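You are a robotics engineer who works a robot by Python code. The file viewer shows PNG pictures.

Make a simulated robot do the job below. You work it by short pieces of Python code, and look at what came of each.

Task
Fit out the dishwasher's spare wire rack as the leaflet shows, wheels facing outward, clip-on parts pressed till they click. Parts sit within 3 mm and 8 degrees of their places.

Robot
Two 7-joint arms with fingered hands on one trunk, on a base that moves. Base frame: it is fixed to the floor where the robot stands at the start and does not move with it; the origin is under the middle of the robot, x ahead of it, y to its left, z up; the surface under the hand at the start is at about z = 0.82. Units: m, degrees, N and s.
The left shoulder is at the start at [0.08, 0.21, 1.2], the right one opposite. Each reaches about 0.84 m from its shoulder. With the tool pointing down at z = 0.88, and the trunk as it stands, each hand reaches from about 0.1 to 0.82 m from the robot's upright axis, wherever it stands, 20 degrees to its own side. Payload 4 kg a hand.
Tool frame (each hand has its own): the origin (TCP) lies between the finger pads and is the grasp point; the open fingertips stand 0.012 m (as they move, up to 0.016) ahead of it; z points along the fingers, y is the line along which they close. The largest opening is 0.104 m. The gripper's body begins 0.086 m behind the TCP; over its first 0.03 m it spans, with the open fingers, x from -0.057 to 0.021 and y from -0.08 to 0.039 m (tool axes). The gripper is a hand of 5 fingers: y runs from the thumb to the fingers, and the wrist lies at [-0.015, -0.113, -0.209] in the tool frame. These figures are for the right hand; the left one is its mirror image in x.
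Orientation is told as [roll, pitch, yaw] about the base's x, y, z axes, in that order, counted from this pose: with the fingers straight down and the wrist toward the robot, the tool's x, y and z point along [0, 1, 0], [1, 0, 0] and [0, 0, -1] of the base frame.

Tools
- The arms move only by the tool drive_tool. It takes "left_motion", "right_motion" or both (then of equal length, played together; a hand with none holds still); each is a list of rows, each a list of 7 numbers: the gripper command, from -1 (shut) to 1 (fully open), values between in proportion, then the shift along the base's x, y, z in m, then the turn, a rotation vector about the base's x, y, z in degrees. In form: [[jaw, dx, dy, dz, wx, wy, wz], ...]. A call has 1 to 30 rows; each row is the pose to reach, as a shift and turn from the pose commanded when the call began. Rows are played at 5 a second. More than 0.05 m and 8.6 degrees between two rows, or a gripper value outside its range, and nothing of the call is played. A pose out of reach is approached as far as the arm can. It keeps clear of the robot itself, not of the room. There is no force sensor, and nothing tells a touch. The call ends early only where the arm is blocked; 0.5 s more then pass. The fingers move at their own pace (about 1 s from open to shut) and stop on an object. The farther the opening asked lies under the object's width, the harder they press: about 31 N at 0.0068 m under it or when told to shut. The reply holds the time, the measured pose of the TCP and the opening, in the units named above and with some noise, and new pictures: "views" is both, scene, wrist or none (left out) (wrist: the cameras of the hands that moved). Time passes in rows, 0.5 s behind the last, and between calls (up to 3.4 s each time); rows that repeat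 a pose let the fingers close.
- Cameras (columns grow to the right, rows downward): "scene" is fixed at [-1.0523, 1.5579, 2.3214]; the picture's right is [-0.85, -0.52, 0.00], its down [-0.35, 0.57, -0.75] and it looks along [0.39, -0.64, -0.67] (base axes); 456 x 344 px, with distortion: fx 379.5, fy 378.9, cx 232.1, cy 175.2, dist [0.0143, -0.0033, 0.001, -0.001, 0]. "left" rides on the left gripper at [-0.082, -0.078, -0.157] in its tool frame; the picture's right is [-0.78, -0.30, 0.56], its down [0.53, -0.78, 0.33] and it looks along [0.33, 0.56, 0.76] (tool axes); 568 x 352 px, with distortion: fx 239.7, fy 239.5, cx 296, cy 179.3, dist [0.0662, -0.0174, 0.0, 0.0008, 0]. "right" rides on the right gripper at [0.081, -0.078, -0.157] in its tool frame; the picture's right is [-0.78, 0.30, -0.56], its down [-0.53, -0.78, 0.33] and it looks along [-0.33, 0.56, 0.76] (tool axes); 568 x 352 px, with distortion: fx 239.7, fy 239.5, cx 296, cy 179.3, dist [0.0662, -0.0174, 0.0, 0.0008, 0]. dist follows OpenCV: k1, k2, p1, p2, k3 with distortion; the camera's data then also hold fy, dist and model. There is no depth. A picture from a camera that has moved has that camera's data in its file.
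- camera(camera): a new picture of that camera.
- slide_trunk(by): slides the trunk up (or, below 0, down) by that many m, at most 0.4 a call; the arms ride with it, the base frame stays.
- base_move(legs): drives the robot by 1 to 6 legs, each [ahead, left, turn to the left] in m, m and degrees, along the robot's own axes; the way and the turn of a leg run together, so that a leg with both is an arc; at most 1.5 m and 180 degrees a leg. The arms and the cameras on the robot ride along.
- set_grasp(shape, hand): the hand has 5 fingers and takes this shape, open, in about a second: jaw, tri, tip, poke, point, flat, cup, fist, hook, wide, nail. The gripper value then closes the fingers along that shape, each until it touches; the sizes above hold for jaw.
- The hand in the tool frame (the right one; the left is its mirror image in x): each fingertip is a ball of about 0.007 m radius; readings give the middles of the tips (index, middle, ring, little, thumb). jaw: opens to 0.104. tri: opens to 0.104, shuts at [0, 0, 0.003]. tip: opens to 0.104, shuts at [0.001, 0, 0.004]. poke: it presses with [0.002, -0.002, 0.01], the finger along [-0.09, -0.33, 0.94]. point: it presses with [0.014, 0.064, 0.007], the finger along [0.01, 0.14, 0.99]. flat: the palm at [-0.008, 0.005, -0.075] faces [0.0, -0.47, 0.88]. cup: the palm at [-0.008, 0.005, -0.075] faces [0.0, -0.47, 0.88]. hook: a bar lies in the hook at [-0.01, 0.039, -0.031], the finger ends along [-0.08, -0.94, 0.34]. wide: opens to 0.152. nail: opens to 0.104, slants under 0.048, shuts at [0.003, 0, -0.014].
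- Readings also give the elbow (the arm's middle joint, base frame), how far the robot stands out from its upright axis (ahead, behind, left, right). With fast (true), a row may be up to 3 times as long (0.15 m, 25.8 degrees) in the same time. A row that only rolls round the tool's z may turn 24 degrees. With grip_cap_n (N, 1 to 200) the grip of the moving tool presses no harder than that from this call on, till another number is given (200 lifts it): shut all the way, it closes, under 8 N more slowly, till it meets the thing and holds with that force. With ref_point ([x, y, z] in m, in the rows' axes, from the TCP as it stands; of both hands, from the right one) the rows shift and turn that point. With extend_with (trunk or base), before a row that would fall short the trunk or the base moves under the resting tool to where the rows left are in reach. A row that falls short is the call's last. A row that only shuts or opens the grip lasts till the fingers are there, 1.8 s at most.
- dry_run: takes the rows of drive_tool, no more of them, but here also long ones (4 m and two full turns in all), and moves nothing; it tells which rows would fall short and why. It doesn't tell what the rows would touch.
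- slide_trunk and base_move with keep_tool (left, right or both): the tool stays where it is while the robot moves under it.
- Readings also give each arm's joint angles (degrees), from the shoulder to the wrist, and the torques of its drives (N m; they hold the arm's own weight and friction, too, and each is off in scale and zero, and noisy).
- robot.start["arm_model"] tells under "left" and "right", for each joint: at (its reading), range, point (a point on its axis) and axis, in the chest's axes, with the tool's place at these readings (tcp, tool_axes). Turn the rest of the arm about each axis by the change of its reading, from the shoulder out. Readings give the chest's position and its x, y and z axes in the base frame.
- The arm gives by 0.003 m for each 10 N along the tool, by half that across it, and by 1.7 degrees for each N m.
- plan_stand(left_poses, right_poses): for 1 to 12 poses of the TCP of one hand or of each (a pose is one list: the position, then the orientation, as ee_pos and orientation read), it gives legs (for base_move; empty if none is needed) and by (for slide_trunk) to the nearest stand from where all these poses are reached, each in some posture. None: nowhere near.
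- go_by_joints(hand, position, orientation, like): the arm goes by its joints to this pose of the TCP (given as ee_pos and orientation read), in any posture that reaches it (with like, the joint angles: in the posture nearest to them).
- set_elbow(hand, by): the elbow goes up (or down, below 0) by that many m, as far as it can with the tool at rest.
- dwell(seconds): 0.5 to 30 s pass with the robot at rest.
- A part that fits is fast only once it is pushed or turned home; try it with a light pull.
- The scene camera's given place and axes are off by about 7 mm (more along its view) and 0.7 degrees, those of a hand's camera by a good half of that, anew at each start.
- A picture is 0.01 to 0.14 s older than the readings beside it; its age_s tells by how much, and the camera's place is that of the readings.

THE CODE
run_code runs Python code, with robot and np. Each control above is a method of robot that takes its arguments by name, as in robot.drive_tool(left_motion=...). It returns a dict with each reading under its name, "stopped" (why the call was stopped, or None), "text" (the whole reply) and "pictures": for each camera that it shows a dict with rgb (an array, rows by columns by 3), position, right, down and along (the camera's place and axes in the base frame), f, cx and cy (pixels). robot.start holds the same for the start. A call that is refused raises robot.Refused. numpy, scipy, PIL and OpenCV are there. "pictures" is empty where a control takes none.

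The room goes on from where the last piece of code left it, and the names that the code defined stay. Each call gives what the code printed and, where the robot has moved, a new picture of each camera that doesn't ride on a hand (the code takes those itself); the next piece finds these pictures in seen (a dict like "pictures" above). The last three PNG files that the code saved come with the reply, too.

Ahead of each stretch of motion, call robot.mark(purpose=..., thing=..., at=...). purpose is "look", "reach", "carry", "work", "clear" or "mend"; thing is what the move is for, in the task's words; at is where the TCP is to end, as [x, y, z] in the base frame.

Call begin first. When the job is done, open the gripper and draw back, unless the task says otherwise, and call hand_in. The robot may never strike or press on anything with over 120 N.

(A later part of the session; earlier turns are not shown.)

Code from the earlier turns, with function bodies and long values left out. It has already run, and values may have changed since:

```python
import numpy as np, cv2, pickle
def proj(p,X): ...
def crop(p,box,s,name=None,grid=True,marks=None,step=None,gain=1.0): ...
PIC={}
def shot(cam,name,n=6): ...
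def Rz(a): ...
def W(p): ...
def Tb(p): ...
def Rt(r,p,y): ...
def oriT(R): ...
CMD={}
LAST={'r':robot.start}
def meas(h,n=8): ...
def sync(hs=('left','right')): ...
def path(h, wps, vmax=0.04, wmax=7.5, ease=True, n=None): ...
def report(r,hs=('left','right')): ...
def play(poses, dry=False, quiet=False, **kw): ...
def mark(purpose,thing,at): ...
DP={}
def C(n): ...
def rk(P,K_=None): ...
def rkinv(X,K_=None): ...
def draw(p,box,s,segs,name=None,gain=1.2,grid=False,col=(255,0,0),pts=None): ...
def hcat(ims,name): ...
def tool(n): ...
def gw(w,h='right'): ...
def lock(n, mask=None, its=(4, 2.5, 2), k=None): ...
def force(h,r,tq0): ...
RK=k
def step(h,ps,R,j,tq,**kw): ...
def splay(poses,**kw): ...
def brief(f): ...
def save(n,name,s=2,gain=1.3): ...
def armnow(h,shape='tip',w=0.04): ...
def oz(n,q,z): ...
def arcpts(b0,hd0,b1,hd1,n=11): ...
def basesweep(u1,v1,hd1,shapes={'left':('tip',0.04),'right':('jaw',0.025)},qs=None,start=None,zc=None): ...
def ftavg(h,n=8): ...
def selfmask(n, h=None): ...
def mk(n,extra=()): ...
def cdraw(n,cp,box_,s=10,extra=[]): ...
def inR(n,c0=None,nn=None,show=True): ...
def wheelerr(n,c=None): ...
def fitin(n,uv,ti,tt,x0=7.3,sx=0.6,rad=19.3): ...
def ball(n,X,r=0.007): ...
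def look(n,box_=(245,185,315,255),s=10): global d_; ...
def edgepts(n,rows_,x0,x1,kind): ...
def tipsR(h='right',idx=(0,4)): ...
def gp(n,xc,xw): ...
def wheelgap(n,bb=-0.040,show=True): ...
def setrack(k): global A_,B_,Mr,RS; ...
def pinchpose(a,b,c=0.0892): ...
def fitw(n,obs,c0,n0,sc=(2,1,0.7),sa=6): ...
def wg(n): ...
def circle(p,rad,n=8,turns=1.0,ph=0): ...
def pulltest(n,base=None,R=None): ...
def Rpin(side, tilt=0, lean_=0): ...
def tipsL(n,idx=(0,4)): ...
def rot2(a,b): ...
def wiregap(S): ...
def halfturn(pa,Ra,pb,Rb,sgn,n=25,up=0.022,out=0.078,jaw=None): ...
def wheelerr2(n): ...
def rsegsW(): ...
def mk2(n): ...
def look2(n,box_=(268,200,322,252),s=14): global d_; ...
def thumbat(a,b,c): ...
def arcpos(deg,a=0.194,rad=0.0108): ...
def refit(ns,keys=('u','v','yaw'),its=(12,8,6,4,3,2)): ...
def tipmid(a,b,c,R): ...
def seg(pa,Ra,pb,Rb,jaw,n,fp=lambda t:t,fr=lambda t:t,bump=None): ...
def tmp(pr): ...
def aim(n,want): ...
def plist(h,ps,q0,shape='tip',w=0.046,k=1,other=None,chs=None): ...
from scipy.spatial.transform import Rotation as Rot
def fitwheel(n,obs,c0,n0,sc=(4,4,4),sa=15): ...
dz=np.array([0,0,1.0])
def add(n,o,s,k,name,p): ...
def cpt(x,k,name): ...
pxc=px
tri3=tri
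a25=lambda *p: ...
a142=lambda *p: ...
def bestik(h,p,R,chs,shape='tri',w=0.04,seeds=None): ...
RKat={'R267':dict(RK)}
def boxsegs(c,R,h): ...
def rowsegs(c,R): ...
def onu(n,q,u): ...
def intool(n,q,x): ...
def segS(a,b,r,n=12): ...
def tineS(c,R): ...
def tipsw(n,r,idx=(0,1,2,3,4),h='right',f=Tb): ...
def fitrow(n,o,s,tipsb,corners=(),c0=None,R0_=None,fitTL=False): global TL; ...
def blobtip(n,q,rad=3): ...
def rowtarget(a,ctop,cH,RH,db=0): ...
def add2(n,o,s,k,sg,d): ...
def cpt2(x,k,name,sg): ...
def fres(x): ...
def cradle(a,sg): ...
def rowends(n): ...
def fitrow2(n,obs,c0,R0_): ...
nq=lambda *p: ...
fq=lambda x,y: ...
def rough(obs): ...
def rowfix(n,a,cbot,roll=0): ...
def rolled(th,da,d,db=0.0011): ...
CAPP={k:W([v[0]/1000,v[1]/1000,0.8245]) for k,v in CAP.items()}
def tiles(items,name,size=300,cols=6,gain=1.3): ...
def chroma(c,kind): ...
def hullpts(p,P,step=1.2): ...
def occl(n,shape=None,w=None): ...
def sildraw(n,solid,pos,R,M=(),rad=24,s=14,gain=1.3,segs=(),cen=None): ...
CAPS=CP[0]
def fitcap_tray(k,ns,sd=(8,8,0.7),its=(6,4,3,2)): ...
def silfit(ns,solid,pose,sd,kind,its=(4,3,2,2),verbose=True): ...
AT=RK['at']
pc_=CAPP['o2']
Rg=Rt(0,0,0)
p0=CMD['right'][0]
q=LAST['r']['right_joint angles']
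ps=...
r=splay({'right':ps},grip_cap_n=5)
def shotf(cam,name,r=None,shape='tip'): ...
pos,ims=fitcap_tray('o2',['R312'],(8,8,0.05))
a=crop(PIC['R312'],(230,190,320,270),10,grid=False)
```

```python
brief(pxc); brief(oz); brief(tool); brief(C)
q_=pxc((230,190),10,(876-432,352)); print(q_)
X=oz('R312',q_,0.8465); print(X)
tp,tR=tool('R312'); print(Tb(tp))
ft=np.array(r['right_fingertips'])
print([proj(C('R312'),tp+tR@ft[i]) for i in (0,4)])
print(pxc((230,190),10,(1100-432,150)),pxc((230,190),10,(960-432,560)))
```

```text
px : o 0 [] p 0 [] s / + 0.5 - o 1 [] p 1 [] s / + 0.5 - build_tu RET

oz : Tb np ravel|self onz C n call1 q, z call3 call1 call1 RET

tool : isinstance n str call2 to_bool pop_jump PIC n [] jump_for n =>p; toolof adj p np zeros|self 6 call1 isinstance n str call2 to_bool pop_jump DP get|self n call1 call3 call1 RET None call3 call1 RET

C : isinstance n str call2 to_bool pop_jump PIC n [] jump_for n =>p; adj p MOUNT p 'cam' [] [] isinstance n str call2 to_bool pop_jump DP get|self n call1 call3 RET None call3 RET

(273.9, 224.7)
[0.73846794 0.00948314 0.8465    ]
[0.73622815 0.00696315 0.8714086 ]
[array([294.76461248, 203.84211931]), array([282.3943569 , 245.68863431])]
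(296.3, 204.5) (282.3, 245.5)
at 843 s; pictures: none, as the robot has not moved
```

```python
for q in [(700,465),(770,295),(672,520),(835,165),(600,690)]:
    print(oz('R312',pxc((230,190),10,(q[0]-432,q[1])),0.841).round(4))
print('outer'); 
for q in [(800,40),(640,420),(480,770)]:
    print(oz('R312',pxc((230,190),10,(q[0]-432,q[1])),0.841).round(4))
print(Tb(CMD['right'][0]))
brief(meas)
```

```text
[0.7241 0.0182 0.841 ]
[0.7404 0.0186 0.841 ]
[0.719  0.0185 0.841 ]
[0.7545 0.0179 0.841 ]
[0.7046 0.0183 0.841 ]
outer
[0.7634 0.0259 0.841 ]
[0.725  0.0247 0.841 ]
[0.6955 0.0246 0.841 ]
[0.7345 0.006  0.872 ]
meas : range n call1 get_iter i swap build_li swap get_iter for_iter =>i; robot camera|self h ('camera',) call1 'pictures' [] h [] list_app jump_bac =>ps; =>i; ('position', 'right', 'do get_iter k q swap build_ma swap get_iter for_iter =>k, k; np mean|self ps get_iter q swap build_li swap get_iter for_iter =>q, q; k [] list_app jump_bac swap =>q; 0 call2 map_add jump_bac =>p; =>k; =>q; h, p 'cam' =>; toolof p call1 RET swap swap =>i; reraise swap swap =>q; reraise swap swap =>q; =>k; reraise
at 843 s; pictures: none, as the robot has not moved
```

```python
pg=W([0.7368,0.0078,0.8440])
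ps=path('right',[(pg+dz*0.014,Rg,gw(0.030)),(pg,Rg,gw(0.030))],vmax=0.015)
r=play({'right':ps})
shotf('right','R313'); tipsw('R313',r,(0,4)); print(Tb(tool('R313')[0]))
a=crop(PIC['R313'],(240,180,330,270),9,grid=False); a.save('a.png') if hasattr(a,'save') else hcat([a],'a.png')
```

```text
t 843.4 stopped None base [0.0891, 0.1844, 19.6] chest [0.092, 0.1895, 1.2923]
  right uvz [0.7365 0.0067 0.8438] ori [ 0.   0.3 -0.1] err [-0.3 -1.1 -0.2] [ 0.   0.3 -0.1] w 0.0287 elb [ 0.33  -0.057  1.009] 
    q [-4.8, 23.2, -3.9, 71.6, -4.8, -58.5, 10.5] tq [0.76, 11.47, -0.87, 4.76, -0.33, 0.57, 0.23]
[[757.5, 7.9, 840.1], [712.7, 7.7, 841.9]]
[0.73600149 0.00758593 0.84431948]
at 843 s; pictures: scene, a.png
```

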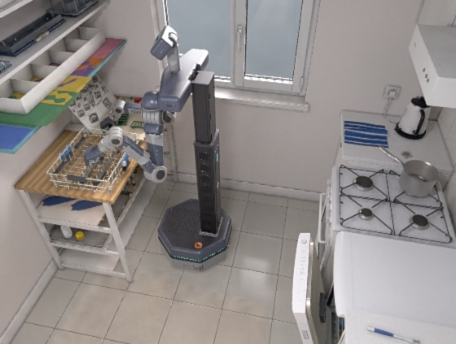

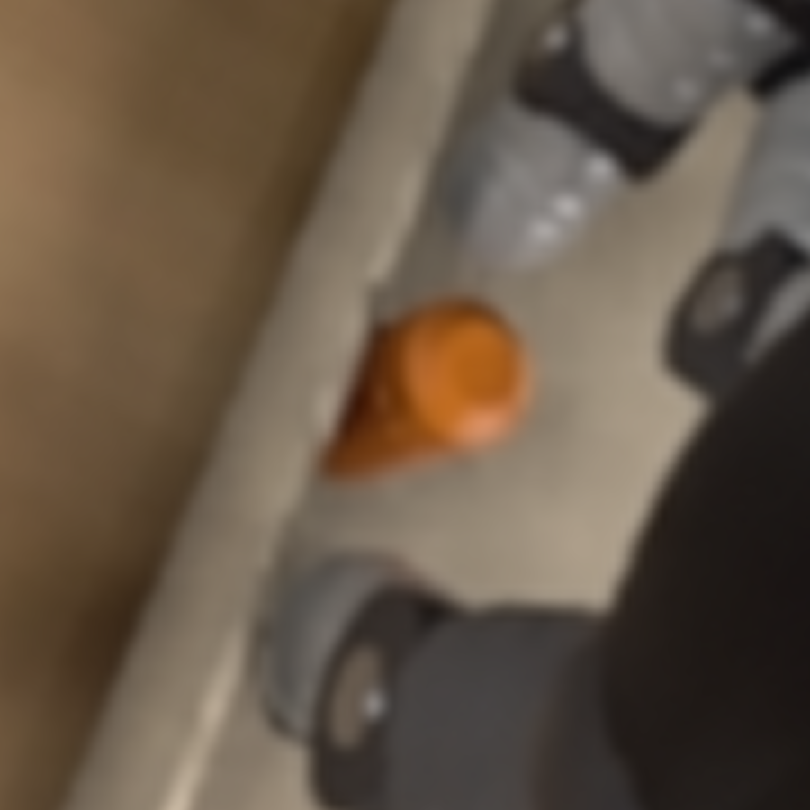

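```python
q2=pxc((240,180),9,(467,372))
print(oz('R313',q2,0.8465), oz('R313',q2,0.8445), oz('R312',q_,0.8445))
print(tri3([('R312',q_),('R313',q2)]))
print(np.array(r['right_fingertips'])[[0,4]].round(4))
```

```text
[0.73664775 0.00897241 0.8465    ] [0.7376565  0.00796264 0.8445    ] [0.73934386 0.00863831 0.8445    ]
(array([0.69589424, 0.25316125, 0.84029051]), [1.0, 1.1])
[[ 0.0004  0.0215  0.0041]
 [ 0.     -0.0233  0.0025]]
at 843 s; pictures: none, as the robot has not moved
```

```python
pg=W([0.7388,0.0085,0.8437])
r=play({'right':[(pg,Rg,gw(0.022)),(pg,Rg,-1),(pg,Rg,-1)]},grip_cap_n=5)
shotf('right','R314'); tipsw('R314',r,(0,4)); print(Tb(tool('R314')[0]))
print(np.array(r['right_fingertips'])[[0,4]].round(4))
a=crop(PIC['R314'],(240,180,330,270),9,grid=False); hcat([a],'a.png')
```

```text
t 845.3 stopped None base [0.0891, 0.1844, 19.6] chest [0.0919, 0.1895, 1.2923]
  right uvz [0.7378 0.0066 0.8428] ori [ 0.   0.3 -0.1] err [-1.  -1.9 -0.9] [ 0.   0.3 -0.1] w 0.0081 elb [ 0.331 -0.054  1.01 ] 
    q [-4.9, 23.6, -3.9, 71.1, -4.9, -58.3, 10.6] tq [0.71, 12.12, -0.79, 4.43, -0.24, 0.47, 0.19]
[[747.5, 9.5, 840.1], [725.1, 8.6, 841.1]]
[0.73768162 0.00812516 0.84359691]
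[[ 0.0014  0.0098  0.0035]
 [ 0.0004 -0.0126  0.0025]]
at 845 s; pictures: scene, a.png
```

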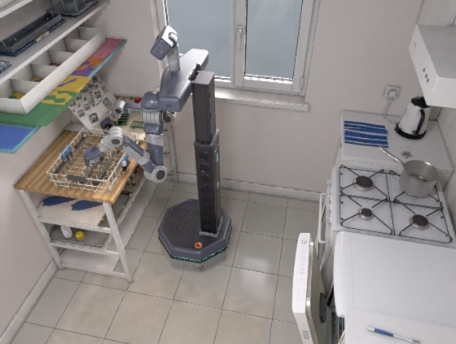

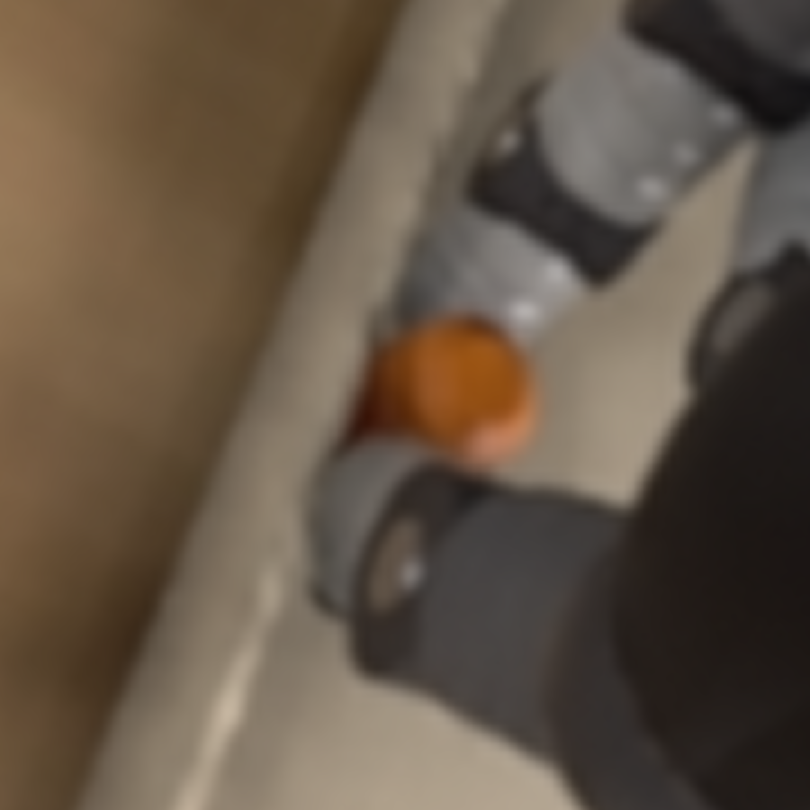

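```python
R45=Rt(0,0,45)
def tine(b): 
    return rk([AT,b,{0.16:0.064,0.08:0.064,-0.04:0.064,-0.12:0.064}.get(round(b,3),0.094)])
print(Tb(tine(-0.12)))
pt=tine(-0.12)
wps=[(pg+dz*0.04,Rg,-1),(pg+dz*0.12,Rt(0,0,8),-1),(W([0.68,0.07,0.985]),Rt(0,0,20),-1),(pt+dz*0.10,R45,-1),(pt+dz*0.032,R45,-1)]
ps=path('right',wps)
q=plist('right',ps,r['right_joint angles'],'tip',0.012,2,armnow('left'))
plist('right',[(pt+dz*z,R45) for z in (0.02,0.01,0.0,-0.005)],q,'tip',0.012,1,armnow('left'))
```

```text
[0.54062804 0.17664632 0.8844126 ]
0 [  64. -294.   42.] room 0.173 tab 0.032 rackH 0.048 wireH 67.700 rackA 0.099 oth 0.359 e 0.000 [ -5.  25.  -4.  73.  -5. -61.  10.]
2 [  64. -294.  117.] room 0.118 tab 0.107 rackH 0.060 wireH 78.200 rackA 0.125 oth 0.361 e 0.001 [ -3.  29.  -4.  82.   0. -74.   3.]
4 [  33. -258.  155.] room 0.123 tab 0.145 rackH 0.042 wireH 123.400 rackA 0.129 oth 0.360 e 0.000 [ -5.  29.  -6.  91.   5. -82.  -2.]
6 [ -21. -208.  164.] room 0.159 tab 0.154 rackH 0.039 wireH 140.000 rackA 0.132 oth 0.335 e 0.000 [ -8.  24.  -9. 100.   8. -87.  -5.]
8 [ -79. -160.  164.] room 0.196 tab 0.154 rackH 0.039 wireH 90.000 rackA 0.135 oth 0.286 e 0.000 [-12.  19. -13. 108.  10. -89.  -7.]
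10 [-129. -120.  152.] room 0.237 tab 0.142 rackH 0.027 wireH 44.300 rackA 0.142 oth 0.237 e 0.000 [-16.  14. -17. 111.  10. -88.  -8.]
12 [-129. -120.   96.] room 0.264 tab 0.085 rackH -0.009 wireH 18.900 rackA 0.121 oth 0.251 e 0.001 [-16.   7. -17. 106.   9. -76. -11.]
0 [-129. -120.   84.] room 0.269 tab 0.073 rackH -0.010 wireH 16.000 rackA 0.112 oth 0.256 e 0.000 [-16.   6. -17. 104.   9. -74. -12.]
1 [-129. -120.   74.] room 0.274 tab 0.063 rackH -0.012 wireH 12.300 rackA 0.105 oth 0.259 e 0.000 [-16.   5. -17. 103.   9. -72. -12.]
2 [-129. -120.   64.] room 0.278 tab 0.053 rackH -0.014 wireH 8.500 rackA 0.098 oth 0.263 e 0.000 [-15.   4. -17. 102.   9. -70. -13.]
3 [-129. -120.   59.] room 0.281 tab 0.048 rackH -0.014 wireH 6.400 rackA 0.094 oth 0.266 e 0.000 [-15.   4. -17. 101.   9. -69. -13.]
at 845 s; pictures: none, as the robot has not moved
```

```python
mark('carry','orange cap',pt+dz*0.006)
ps=path('right',[(pg+dz*0.012,Rg,-1)],vmax=0.008,ease=False)
ps2=path('right',wps)
ps=[(pg+dz*0.005,Rg,-1)]+ps2
r=splay({'right':ps})
shotf('right','R315'); shotf('left','L210') if 'left_fingertips' in r else shot('left','L210')
print(np.array(r['right_fingertips'])[[0,4]].round(4))
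save('R315','a.png'); save('L210','b.png')
```

```text
t 848.5 stopped None base [0.0891, 0.1844, 19.6] chest [0.0909, 0.1898, 1.292]
  right uvz [0.5411 0.1743 0.9168] ori [ 0.   0.1 45.1] err [ 0.5 -2.4  0.4] [-0.1  0.1  0.1] w 0.0078 elb [ 0.245 -0.064  0.994] 
    q [-15.7, 6.6, -16.1, 106.2, 9.6, -76.4, -11.7] tq [0.65, 6.72, -0.67, 4.32, -0.01, 0.54, 0.2]
[[ 0.0014  0.0098  0.0035]
 [ 0.0004 -0.0126  0.0025]]
at 849 s; pictures: scene, a.png, b.png
```

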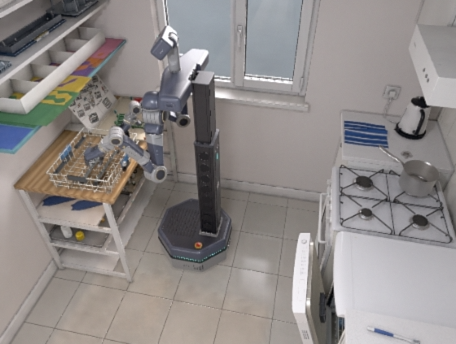

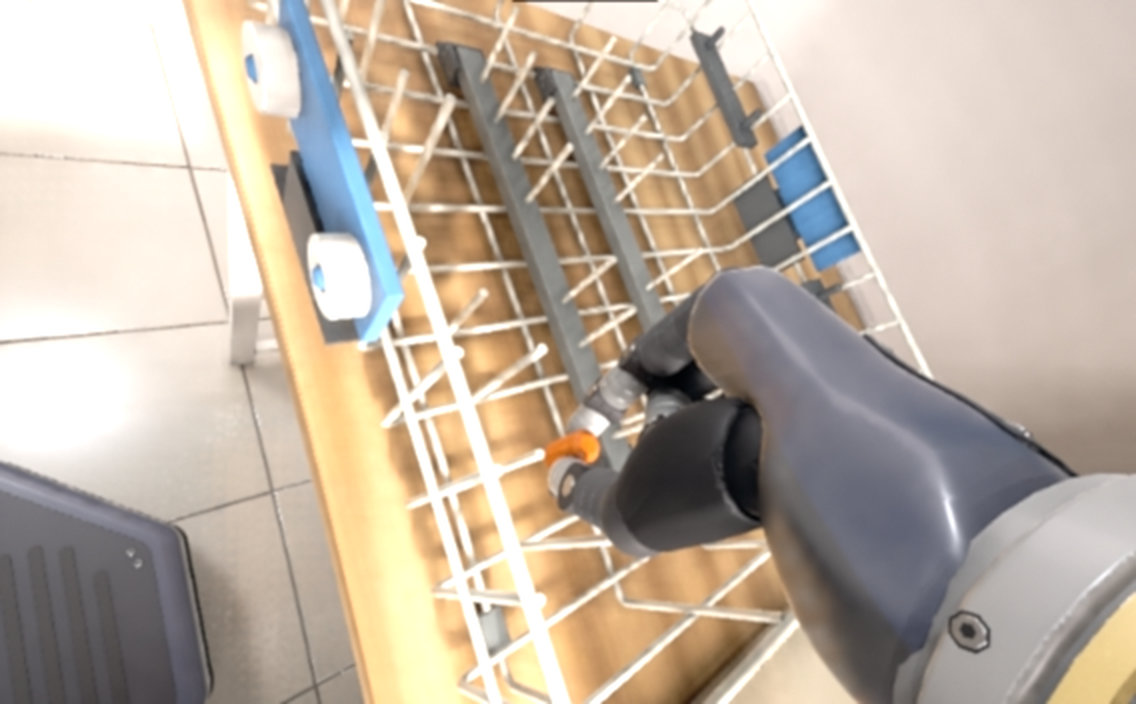

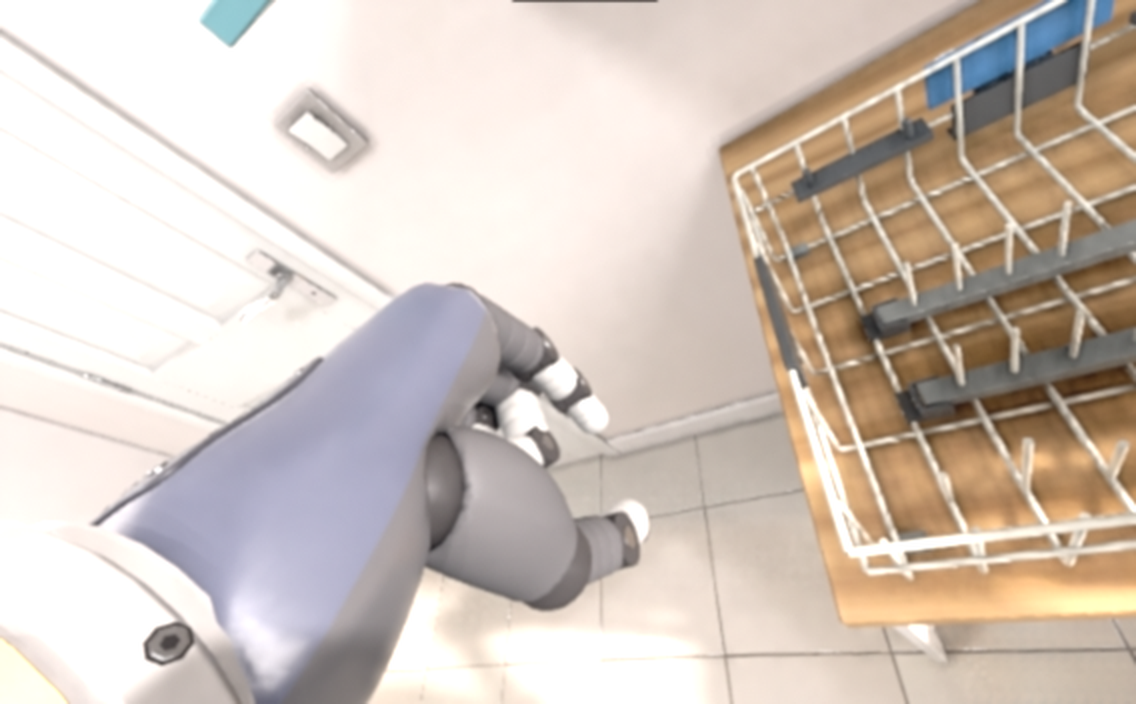

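```python
print(Tb(tool('R315')[0]))
lock('R315',mk('R315'),its=(6,4,2.5,2))
print(DP.get('R315'))
tp,tR=tool('R315'); print(rkinv(tp)*1000)
segs=[(rk([AT,b,0.02]),tine(b)) for b in (0.16,0.12,0.08,0.04,-0.04,-0.08,-0.12,-0.16)]
a=draw(PIC['R315'] if False else C('R315'),(200,130,320,290),6,segs,gain=0.9)
b=crop(PIC['R315'],(245,200,310,255),14,grid=False,gain=0.9)
hcat([a,b],'a.png')
```

```text
[0.54107794 0.17644823 0.91568109]
lock R315 477 med 0.18 [ 0.  -1.9 -0.4] [-0.01 -0.05 -0.09]
[ 0.66377281 -1.80204742 -0.42374546 -0.0117652  -0.0484343  -0.08700567]
[-128.28165757 -122.13124799   94.84474304]
at 849 s; pictures: a.png
```

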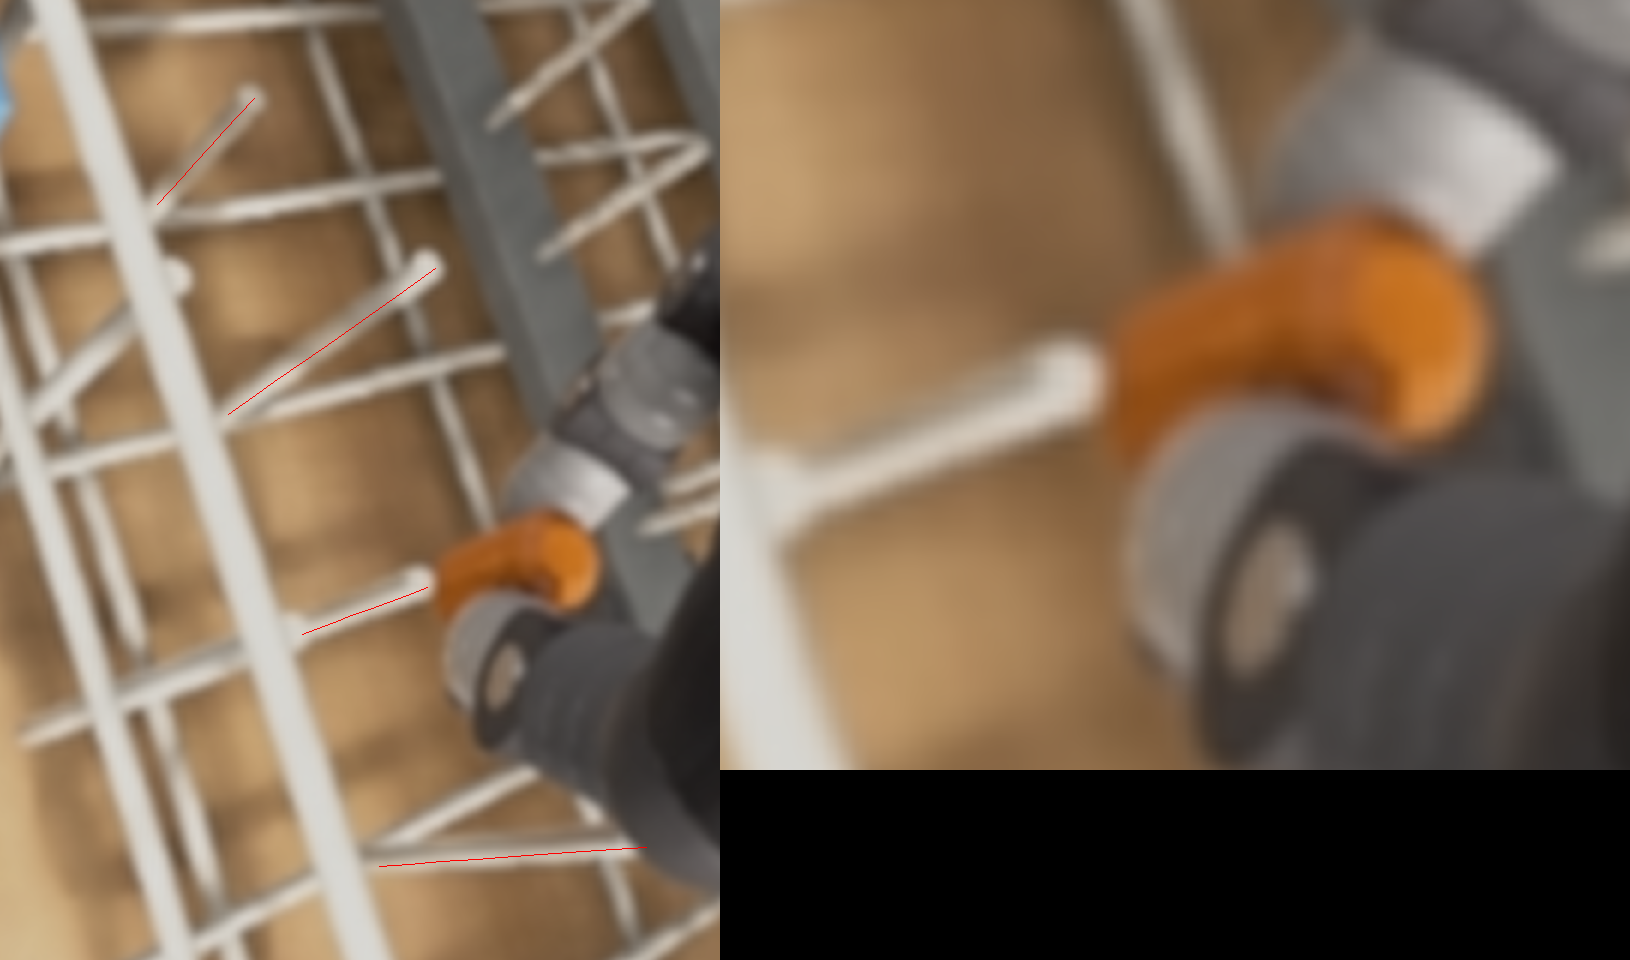

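```python
brief(lock); brief(draw); brief(silfit); brief(sildraw)
```

```text
lock : k copy to_bool pop_jump RK =>k; DP get|self n np zeros|self 6 call1 call2 copy|self call0 =>d; MOUNT PIC n [] 'cam' [] [] =>m; rackpts k call1 =>X; its get_iter for_iter =>sr; ridges adj PIC n [] m d call3 k, sr mask call4 =>r; r None None build_sl 0 build_tu [] astype|self int call1 =>ii; 0.3 max 1 np sqrt|self len r call1 80 / call1 call2 * =>sg; X ii m n r sg build_tu <code object f at 0x55a0a make_fun set_func =>f; least_squares f, d call2 =>s, s; x =>d; jump_bac d DP n =>; print 'lock' n len r call1 'med' np median|self np abs|self s fun None -6 binary_s sg * call1 call1 round|self 2 call1 d None 3 binary_s T @ round|self 1 call1 d 3 None binary_s round|self 2 call1 call7 return_c

draw : crop p, box s None grid, gain ('gain',) call6 =>im; ImageDraw Draw|self im call1 =>d; segs get_iter for_iter =>sg; np array|self sg call1 =>sg; np concatenate|self range len sg call1 1 - call1 get_iter i swap build_li swap get_iter for_iter =>i; np linspace|self sg, i [] sg, i 1 + [] 8 call3 list_app jump_bac swap =>i; call1 =>P; proj p, P call2 =>uv, uv; uv None None build_sl 0 build_tu [] -5000 > [] =>uv; len uv call1 1 bool(>) pop_jump jump_bac d line|self uv get_iter q swap build_li swap get_iter for_iter =>q; tuple q, box None 2 binary_s - 0.5 + s * call1 list_app jump_bac swap =>q; col ('fill',) call2 jump_bac pts pop_jump proj p np array|self pts call1 reshape|self -1 3 call2 call2 get_iter for_iter =>q; q, box None 2 binary_s - 0.5 + s * unpack_s =>x; =>y; d line|self x 4 - y x 4 + y build_li (0, 255, 255) ('fill',) call2 d line|self x y 4 - x y 4 + build_li (0, 255, 255) ('fill',) call2 jump_bac name to_bool pop_jump im save|self name call1 im RET swap swap =>i; reraise swap swap =>q; reraise

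silfit : np zeros|self len sd call1 call1 =>x; np array|self sd float call2 =>sd; its get_iter extended for_iter =>sr; build_li =>M; ns get_iter extended for_iter =>n; C n call1 =>p; PIC n [] 'rgb' [] astype|self float call1 =>img; pose x call1 unpack_s =>pos, R; pos, solid R T @ + =>P; occl n call1 =>S; hullpts p, P call2 get_iter extended for_iter unpack_s =>i; =>j; =>t; =>nn; =>q; P i [] 1 t - * P j [] t * + =>X_; X_ p 'position' [] - =>d; np linalg norm|self d call1 =>L; d L /= =>d; len S call1 to_bool pop_jump S None None build_sl None 3 build_sl build_tu [] p 'position' [] - =>v; v d @ =>al; np any|self al L 0.002 + < np linalg norm|self v np outer|self al d call2 - 1 ('axis',) call2 S None None build_sl 3 build_tu [] 0.0012 + < & call1 to_bool pop_jump jump_bac np arange|self sr unary_ne 2.5 - sr 2.51 + 0.25 call3 =>ss; q np outer|self ss nn call2 + =>uv; uv min|self call0 0 bool(<) pop_jump uv None None build_sl 0 build_tu [] max|self call0 567 bool(>) pop_jump uv None None build_sl 1 build_tu [] max|self call0 351 bool(>) pop_jump extended jump_bac np stack|self range 3 call1 get_iter k swap build_li swap get_iter for_iter =>k; map_coordinates img Ellipsis k build_tu [] uv None None build_sl 1 build_tu [] uv None None build_sl 0 build_tu [] build_li 1 ('order',) call3 list_app jump_bac swap =>k; 1 call2 =>col; chroma col kind call2 =>ch; ch None -8 binary_s ch 8 None binary_s - =>g; np argmax|self g 6 -6 binary_s call1 10 + =>k0; col k0 10 - [] col k0 10 + [] =>co; =>ci; chro

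sildraw : C n call1 =>p, pos; solid, R T @ + =>P, cen; pop_jump np array|self proj p, P call2 call1 mean|self 0 call1 jump_for np array|self cen call1 =>q; int q 0 [] call1 rad - int q 1 [] call1 rad - int q 0 [] call1 rad + int q 1 [] call1 rad + build_tu =>bx; draw p bx s list segs call1 None gain call6 =>im; ImageDraw Draw|self im call1 =>d; bx s build_tu <code object <lambda> at  make_fun set_func =>tr; hullpts p, P 0.5 call3 get_iter h swap build_li swap get_iter for_iter =>h; tr h 4 [] call1 list_app jump_bac =>hp; =>h; d line|self hp hp None 1 binary_s + (0, 0, 255) ('fill',) call2 M get_iter for_iter =>m; m 0 [] n bool(==) pop_jump jump_bac tr m 3 [] call1 unpack_s =>x_; =>y_; d ellipse|self x_ 1.5 - y_ 1.5 - x_ 1.5 + y_ 1.5 + build_li (255, 255, 255) ('fill',) call2 jump_bac im RET swap swap =>h; reraise
at 849 s; pictures: none, as the robot has not moved
```

```python
def rz_(n,q,c,K_=None):
    z=rk([0,0,c],K_)[2]
    return rkinv(W(oz(n,q,z)),K_)*1000
print(rz_('R315',pxc((245,200),14,(350,378)),0.064), rz_('R315',pxc((200,130),6,(428,265)),0.094), rz_('R315',pxc((200,130),6,(252,97)),0.064))
# candidate pictures
cand=[]
for n in RKat:
    if n not in PIC or n not in DP: continue
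    X=rk([AT,-0.12,0.064],RKat[n]); p=C(n)
    q=proj(p,X); d=np.linalg.norm(X-p['position'])
    if 5<q[0]<563 and 5<q[1]<347 and d<0.42: cand.append((n,round(d,3),q.round(0).tolist(),(rkinv(p['position'],RKat[n])*1000).round(0).tolist()))
print(len(cand))
for c_ in cand[-40:]: print(c_)
print(list(RKat.keys())[-20:])
```

```text
[-129.56244271 -118.80863514   64.        ] [-129.67755537  -79.25871035   94.        ] [-129.04052946  -39.78988217   64.        ]
0
['R267']
at 849 s; pictures: none, as the robot has not moved
```

```python
def capin(n,kind='o',dep=0.0165,sd=(1.2,0.3,1.0,6,3),show=True,ns=None,x0=None):
    # cap pose in the tool frame; dep = cap base below the finger-tip line
    tp,tR=tool(n); ft=PIC[n]['ft']; mid=(ft[0]+ft[4])/2
    Rb=np.diag([1,-1,-1.])
    def pose(x):
        Rl=Rot.from_rotvec(np.radians([x[4],x[3],0])).as_matrix()@Rb
        cen=mid+np.array([x[0],x[1],0])/1000
        base=cen-Rl[:,2]*(dep+x[2]/1000)
        return tp+tR@base, tR@Rl
    (pos,R),M=silfit(ns or [n],CAPS,pose,sd,kind,its=(4,3,2,2))
    bl=tR.T@(pos-tp); ax=tR.T@R[:,2]
    print('base in tool',(bl*1000).round(1),'axis',ax.round(3),'tilt',np.degrees(np.arccos(R[2,2])).round(1),' rack base',(rkinv(pos)*1000).round(1),'top',(rkinv(pos+R[:,2]*0.022)*1000).round(1))
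    ims=[sildraw(m,CAPS,pos,R,M,rad=24,s=14,gain=1.0) for m in (ns or [n])]
    return pos,R,bl,ax,ims
pos,Rcap,bl,ax,ims=capin('R315')
hcat(ims,'a.png')
```

```text
fit [-0.   0.1 -2.2 -0.6  2.2] bias 1.02 n 36 med 0.13
base in tool [ 0.7 -1.8 17.3] axis [ 0.01   0.038 -0.999] tilt 2.3  rack base [-130.1 -122.8   77.6] top [-129.6 -122.1   99.6]
at 849 s; pictures: a.png
```

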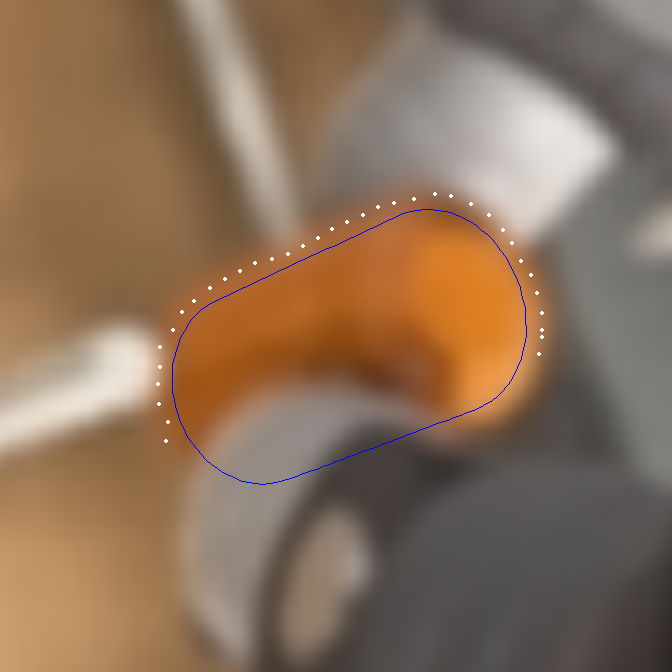

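```python
ims=[crop(PIC[n],(265,200,310,250),14,grid=True,gain=1.0) for n in ('R314','R315')]
hcat(ims,'a.png')
```

```text
at 849 s; pictures: a.png
```

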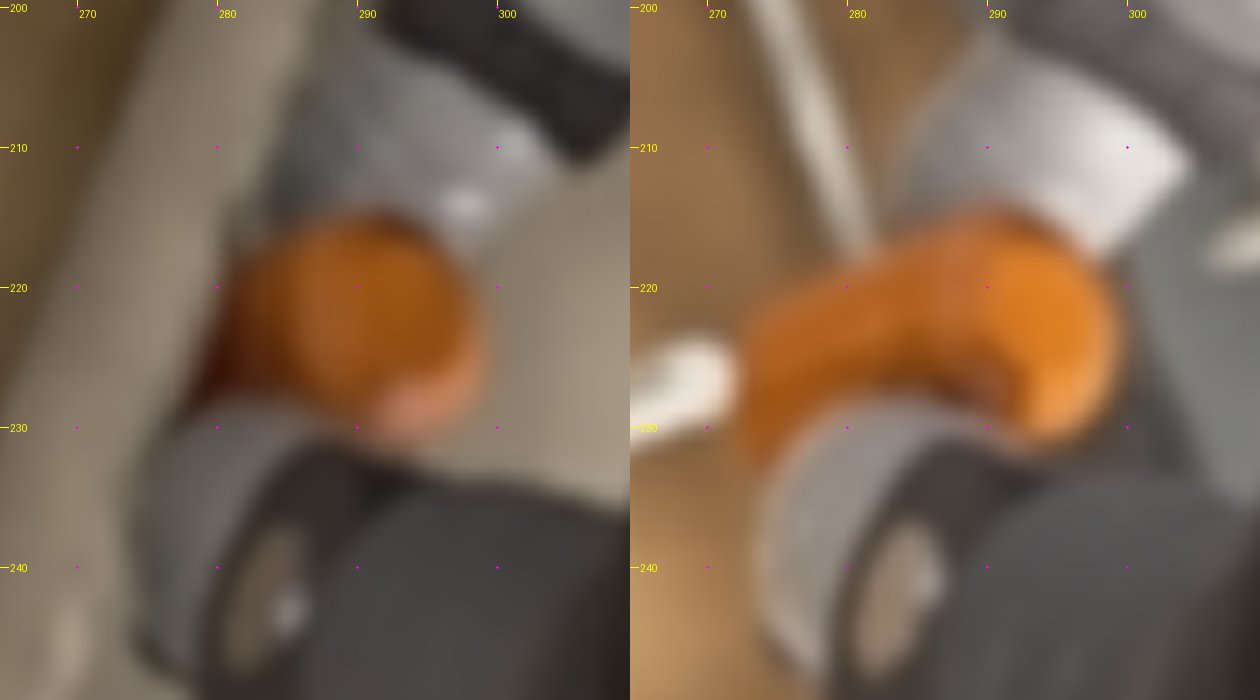

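```python
TT={-0.12:np.array([-0.1295,-0.1190,0.064])}
def rvec(v): return Rz(19.5+RK['yaw'])@np.array(v,float) if np.ndim(Rz(10))==2 else None
print(rvec([1,0,0]), rk([1,0,0])-rk([0,0,0]))
def rv(v): return rk(np.array(v,float))-rk(np.zeros(3))
d=TT[-0.12]+[0,0,0.003]-rkinv(pos)
p1=CMD['right'][0]+rv(d); print(d*1000)
tq=LAST['r']['right_joint torques']
r=step('right',[p1+dz*0.005,p1],R45,-1,tq)
def capshot(n,kind='o',**kw):
    shotf('right',n); lock(n,mk(n),its=(5,3,2,2)); print('tcp',(rkinv(tool(n)[0])*1000).round(1))
    return capin(n,kind,**kw)
pos,Rcap,bl,ax,ims=capshot('R316')
hcat(ims+[crop(PIC['R316'],(250,200,310,250),14,grid=False)],'a.png')
```

```text
[0.93252523 0.36110482 0.        ] [0.93252523 0.36110482 0.        ]
[  0.60508592   3.84783495 -10.57939007]
cmd [-128.1 -116.2   85.4] act [-128.7 -117.2   84.4] F [-0.1 -0.3 -0.1] w 0.0078 0.032 None
lock R316 433 med 0.15 [ 0.5 -0.6 -0.6] [-0.01 -0.13  0.04]
tcp [-128.2 -117.8   83.8]
fit [ 0.2  0.1 -2.6  0.6  3.8] bias 0.7 n 37 med 0.08
base in tool [ 1.3 -2.2 16.9] axis [-0.011  0.066 -0.998] tilt 3.8  rack base [-130.7 -118.3   67. ] top [-129.5 -117.5   88.9]
at 849 s; pictures: scene, a.png
```

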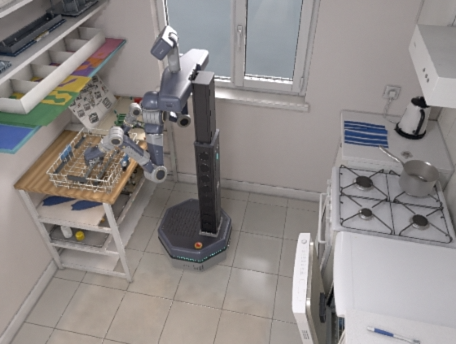

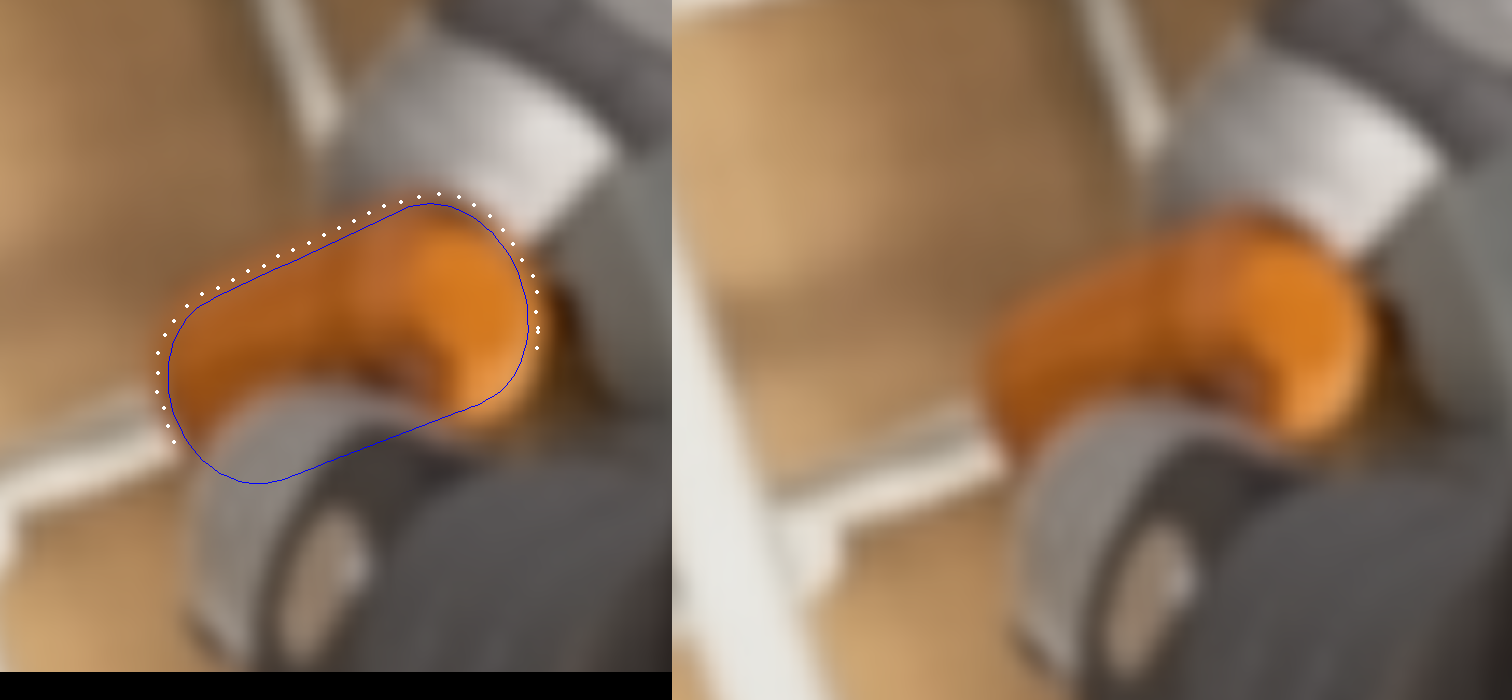

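```python
p2=p1+rv([0.0007,-0.0009,0])
tq=r['right_joint torques']
r=step('right',[p2-dz*0.002,p2-dz*0.005,p2-dz*0.008],R45,-1,tq)
print(np.array(r['right_fingertips'])[[0,4]].round(4))
pos,Rcap,bl,ax,ims=capshot('R317')
hcat(ims+[crop(PIC['R317'],(250,200,310,250),14,grid=False)],'a.png')
```

```text
cmd [-127.4 -117.1   77.4] act [-127.3 -117.2   76.8] F [0.  0.2 0.1] w 0.0078 0.032 None
[[ 0.0014  0.0098  0.0035]
 [ 0.0004 -0.0126  0.0025]]
lock R317 415 med 0.15 [ 0.4 -1.1 -0.8] [ 0.07 -0.14  0.  ]
tcp [-126.9 -118.3   76. ]
fit [ 0.3  0.2 -2.7  0.7  4.1] bias 0.56 n 37 med 0.09
base in tool [ 1.4 -2.2 16.7] axis [-0.012  0.071 -0.997] tilt 4.2  rack base [-129.5 -118.8   59.3] top [-128.2 -117.9   81.2]
at 850 s; pictures: scene, a.png
```

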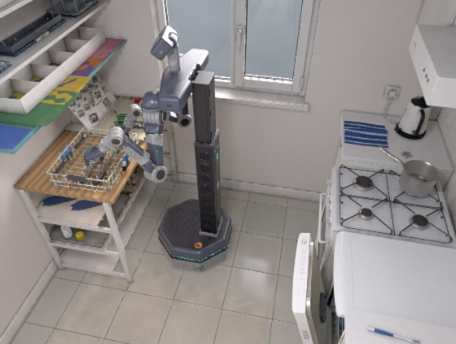

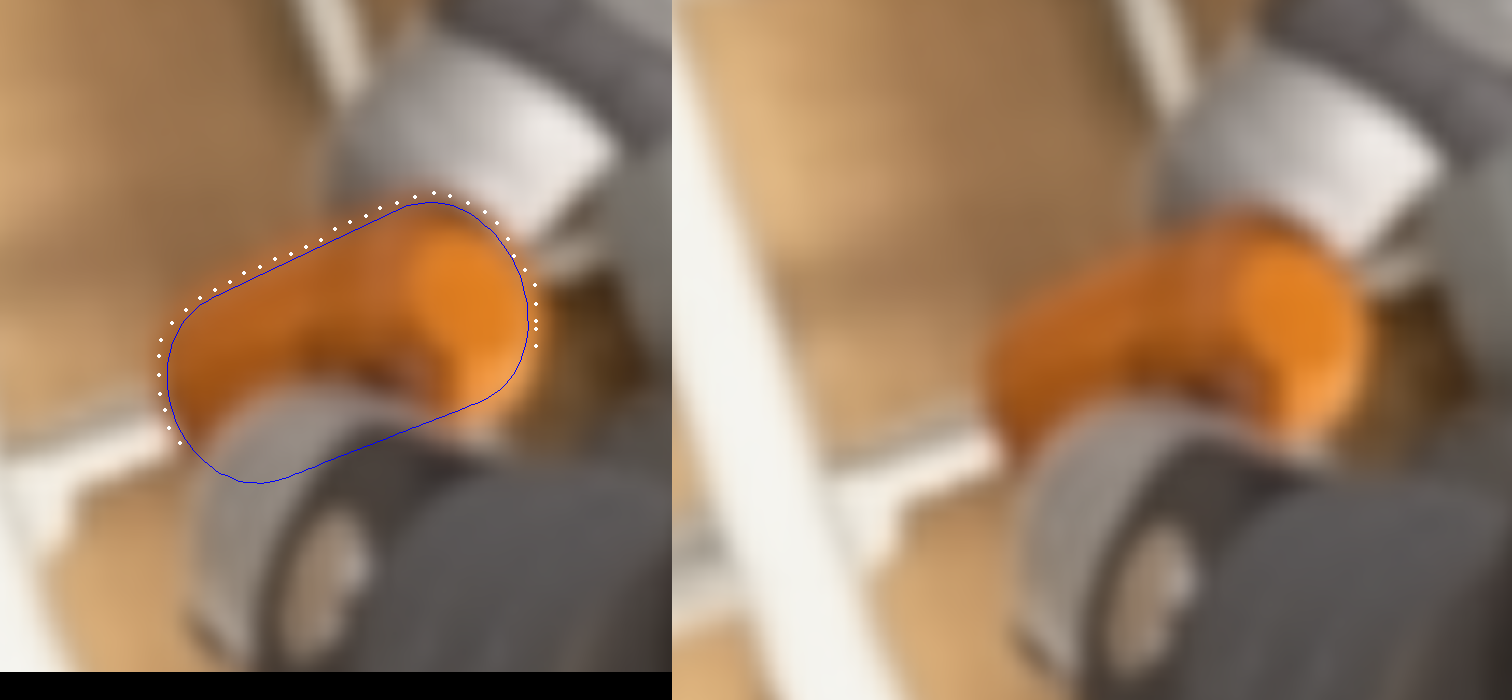

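```python
mark('work','orange cap',p2-dz*0.02)
zc=0.008
for i in range(5):
    zc+=0.004
    r=step('right',[p2-dz*(zc-0.002),p2-dz*zc],R45,-1,tq)
    F=force('right',r,tq)
    if F[2]>3: break
print(np.array(r['right_fingertips'])[[0,4]].round(4))
pos,Rcap,bl,ax,ims=capshot('R318')
hcat(ims+[crop(PIC['R318'],(250,200,310,250),14,grid=False)],'a.png')
```

```text
cmd [-127.4 -117.1   73.4] act [-126.7 -117.1   72.8] F [-0.1  0.   0.6] w 0.0078 0.032 None
cmd [-127.4 -117.1   69.4] act [-127.1 -117.    70. ] F [ 0.4 -0.2  0.9] w 0.0077 0.032 None
cmd [-127.4 -117.1   65.4] act [-126.7 -118.7   66.2] F [ 0.5 -0.2  2.3] w 0.0078 0.032 None
cmd [-127.4 -117.1   61.4] act [-127.4 -116.2   64.8] F [ 1.3 -0.   3.7] w 0.0093 0.032 None
[[ 0.0014  0.0098  0.0035]
 [ 0.0009 -0.0117  0.0027]]
lock R318 378 med 0.15 [ 0.8 -2.3 -1.7] [-0.04 -0.02  0.01]
tcp [-126.7 -118.6   63. ]
fit [-0.5  0.1 -4.   1.3  2. ] bias 0.26 n 34 med 0.15
base in tool [ 0.9 -1.3 15.6] axis [-0.023  0.036 -0.999] tilt 2.1  rack base [-128.2 -118.7   47.5] top [-127.4 -118.6   69.4]
at 853 s; pictures: scene, a.png
```

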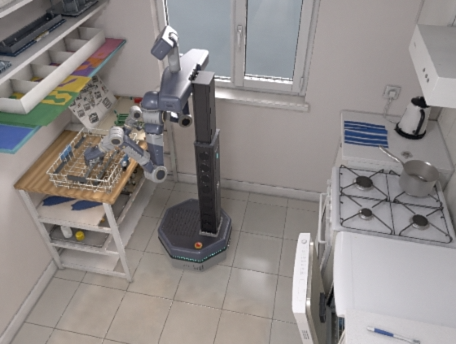

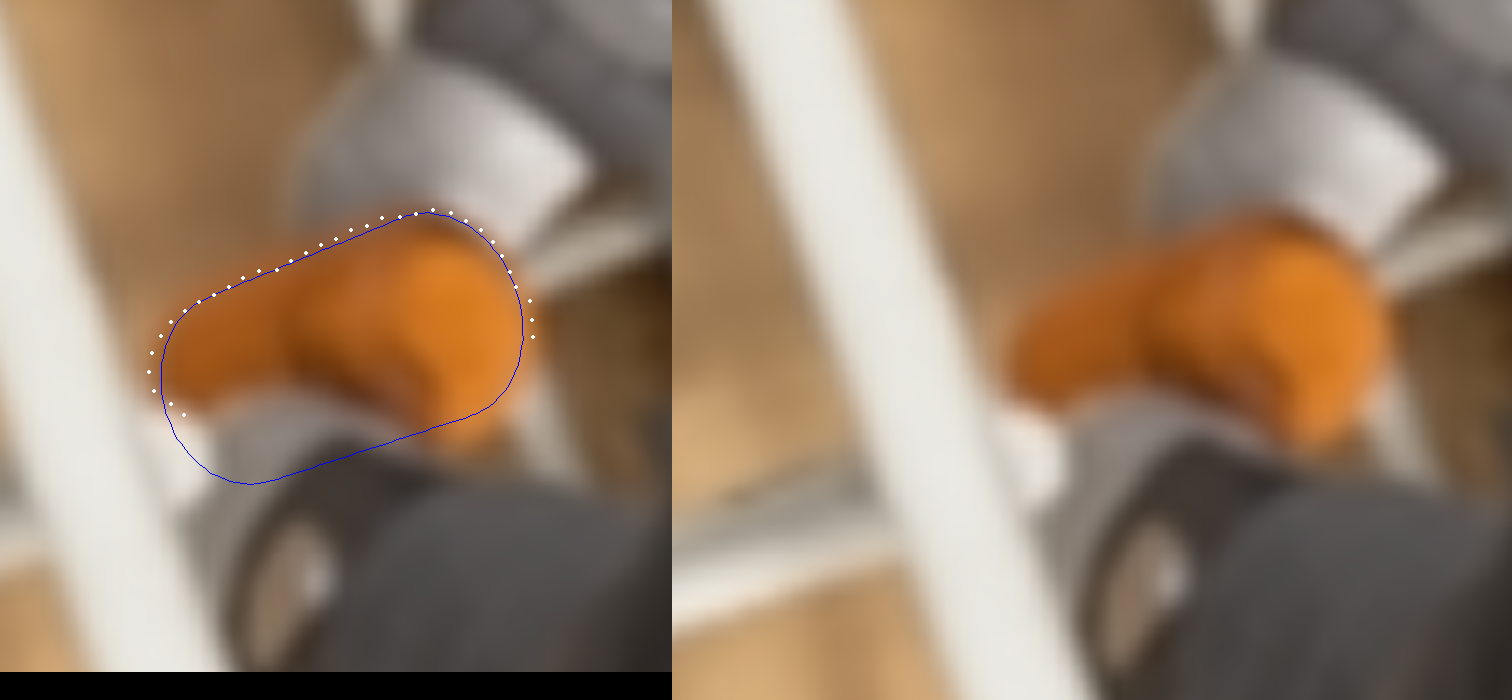

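```python
r=step('right',[p2-dz*zc],R45,-1,tq,grip_cap_n=14)
for i in range(4):
    zc+=0.004
    r=step('right',[p2-dz*(zc-0.002),p2-dz*zc],R45,-1,tq)
    F=force('right',r,tq); print(np.array(r['right_fingertips'])[[0,4]].round(4).tolist())
    if F[2]>17: break
pos,Rcap,bl,ax,ims=capshot('R319',sd=(1.2,0.3,4.0,6,3))
hcat(ims+[crop(PIC['R319'],(250,200,310,250),14,grid=False)],'a.png')
```

```text
cmd [-127.4 -117.1   61.4] act [-127.5 -116.9   64.3] F [1.8 1.3 3.6] w 0.0079 0.032 None
cmd [-127.4 -117.1   57.4] act [-133.2 -115.7   59.1] F [-9.6  0.6  3.3] w 0.0056 0.032 None
[[0.0048, -0.0054, -0.0014], [-0.0023, -0.0074, 0.0011]]
cmd [-127.4 -117.1   53.4] act [-132.3 -116.9   57.4] F [-10.8   0.8   6.8] w 0.0055 0.032 None
[[0.0048, -0.0054, -0.0014], [-0.0019, -0.0081, 0.0011]]
cmd [-127.4 -117.1   49.4] act [-136.2 -114.2   54.5] F [-12.7   3.7   7.3] w 0.0054 0.032 None
[[0.0042, -0.0056, -0.0003], [-0.0035, -0.008, 0.0015]]
cmd [-127.4 -117.1   45.4] act [-134.4 -114.3   47.4] F [-10.7   1.4   6.3] w 0.0049 0.032 None
[[0.004, -0.006, -0.0005], [-0.0031, -0.0087, 0.0011]]
lock R319 368 med 0.16 [ 1.  -2.7 -0.2] [ 0.01 -0.01 -0.02]
tcp [-133.5 -117.1   47.2]
few points 0
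base in tool [ 0.4 -7.3 16.8] axis [ 0. -0. -1.] tilt 0.2  rack base [-139.2 -121.8   30.4] top [-139.1 -121.8   52.4]
at 857 s; pictures: scene, a.png
```

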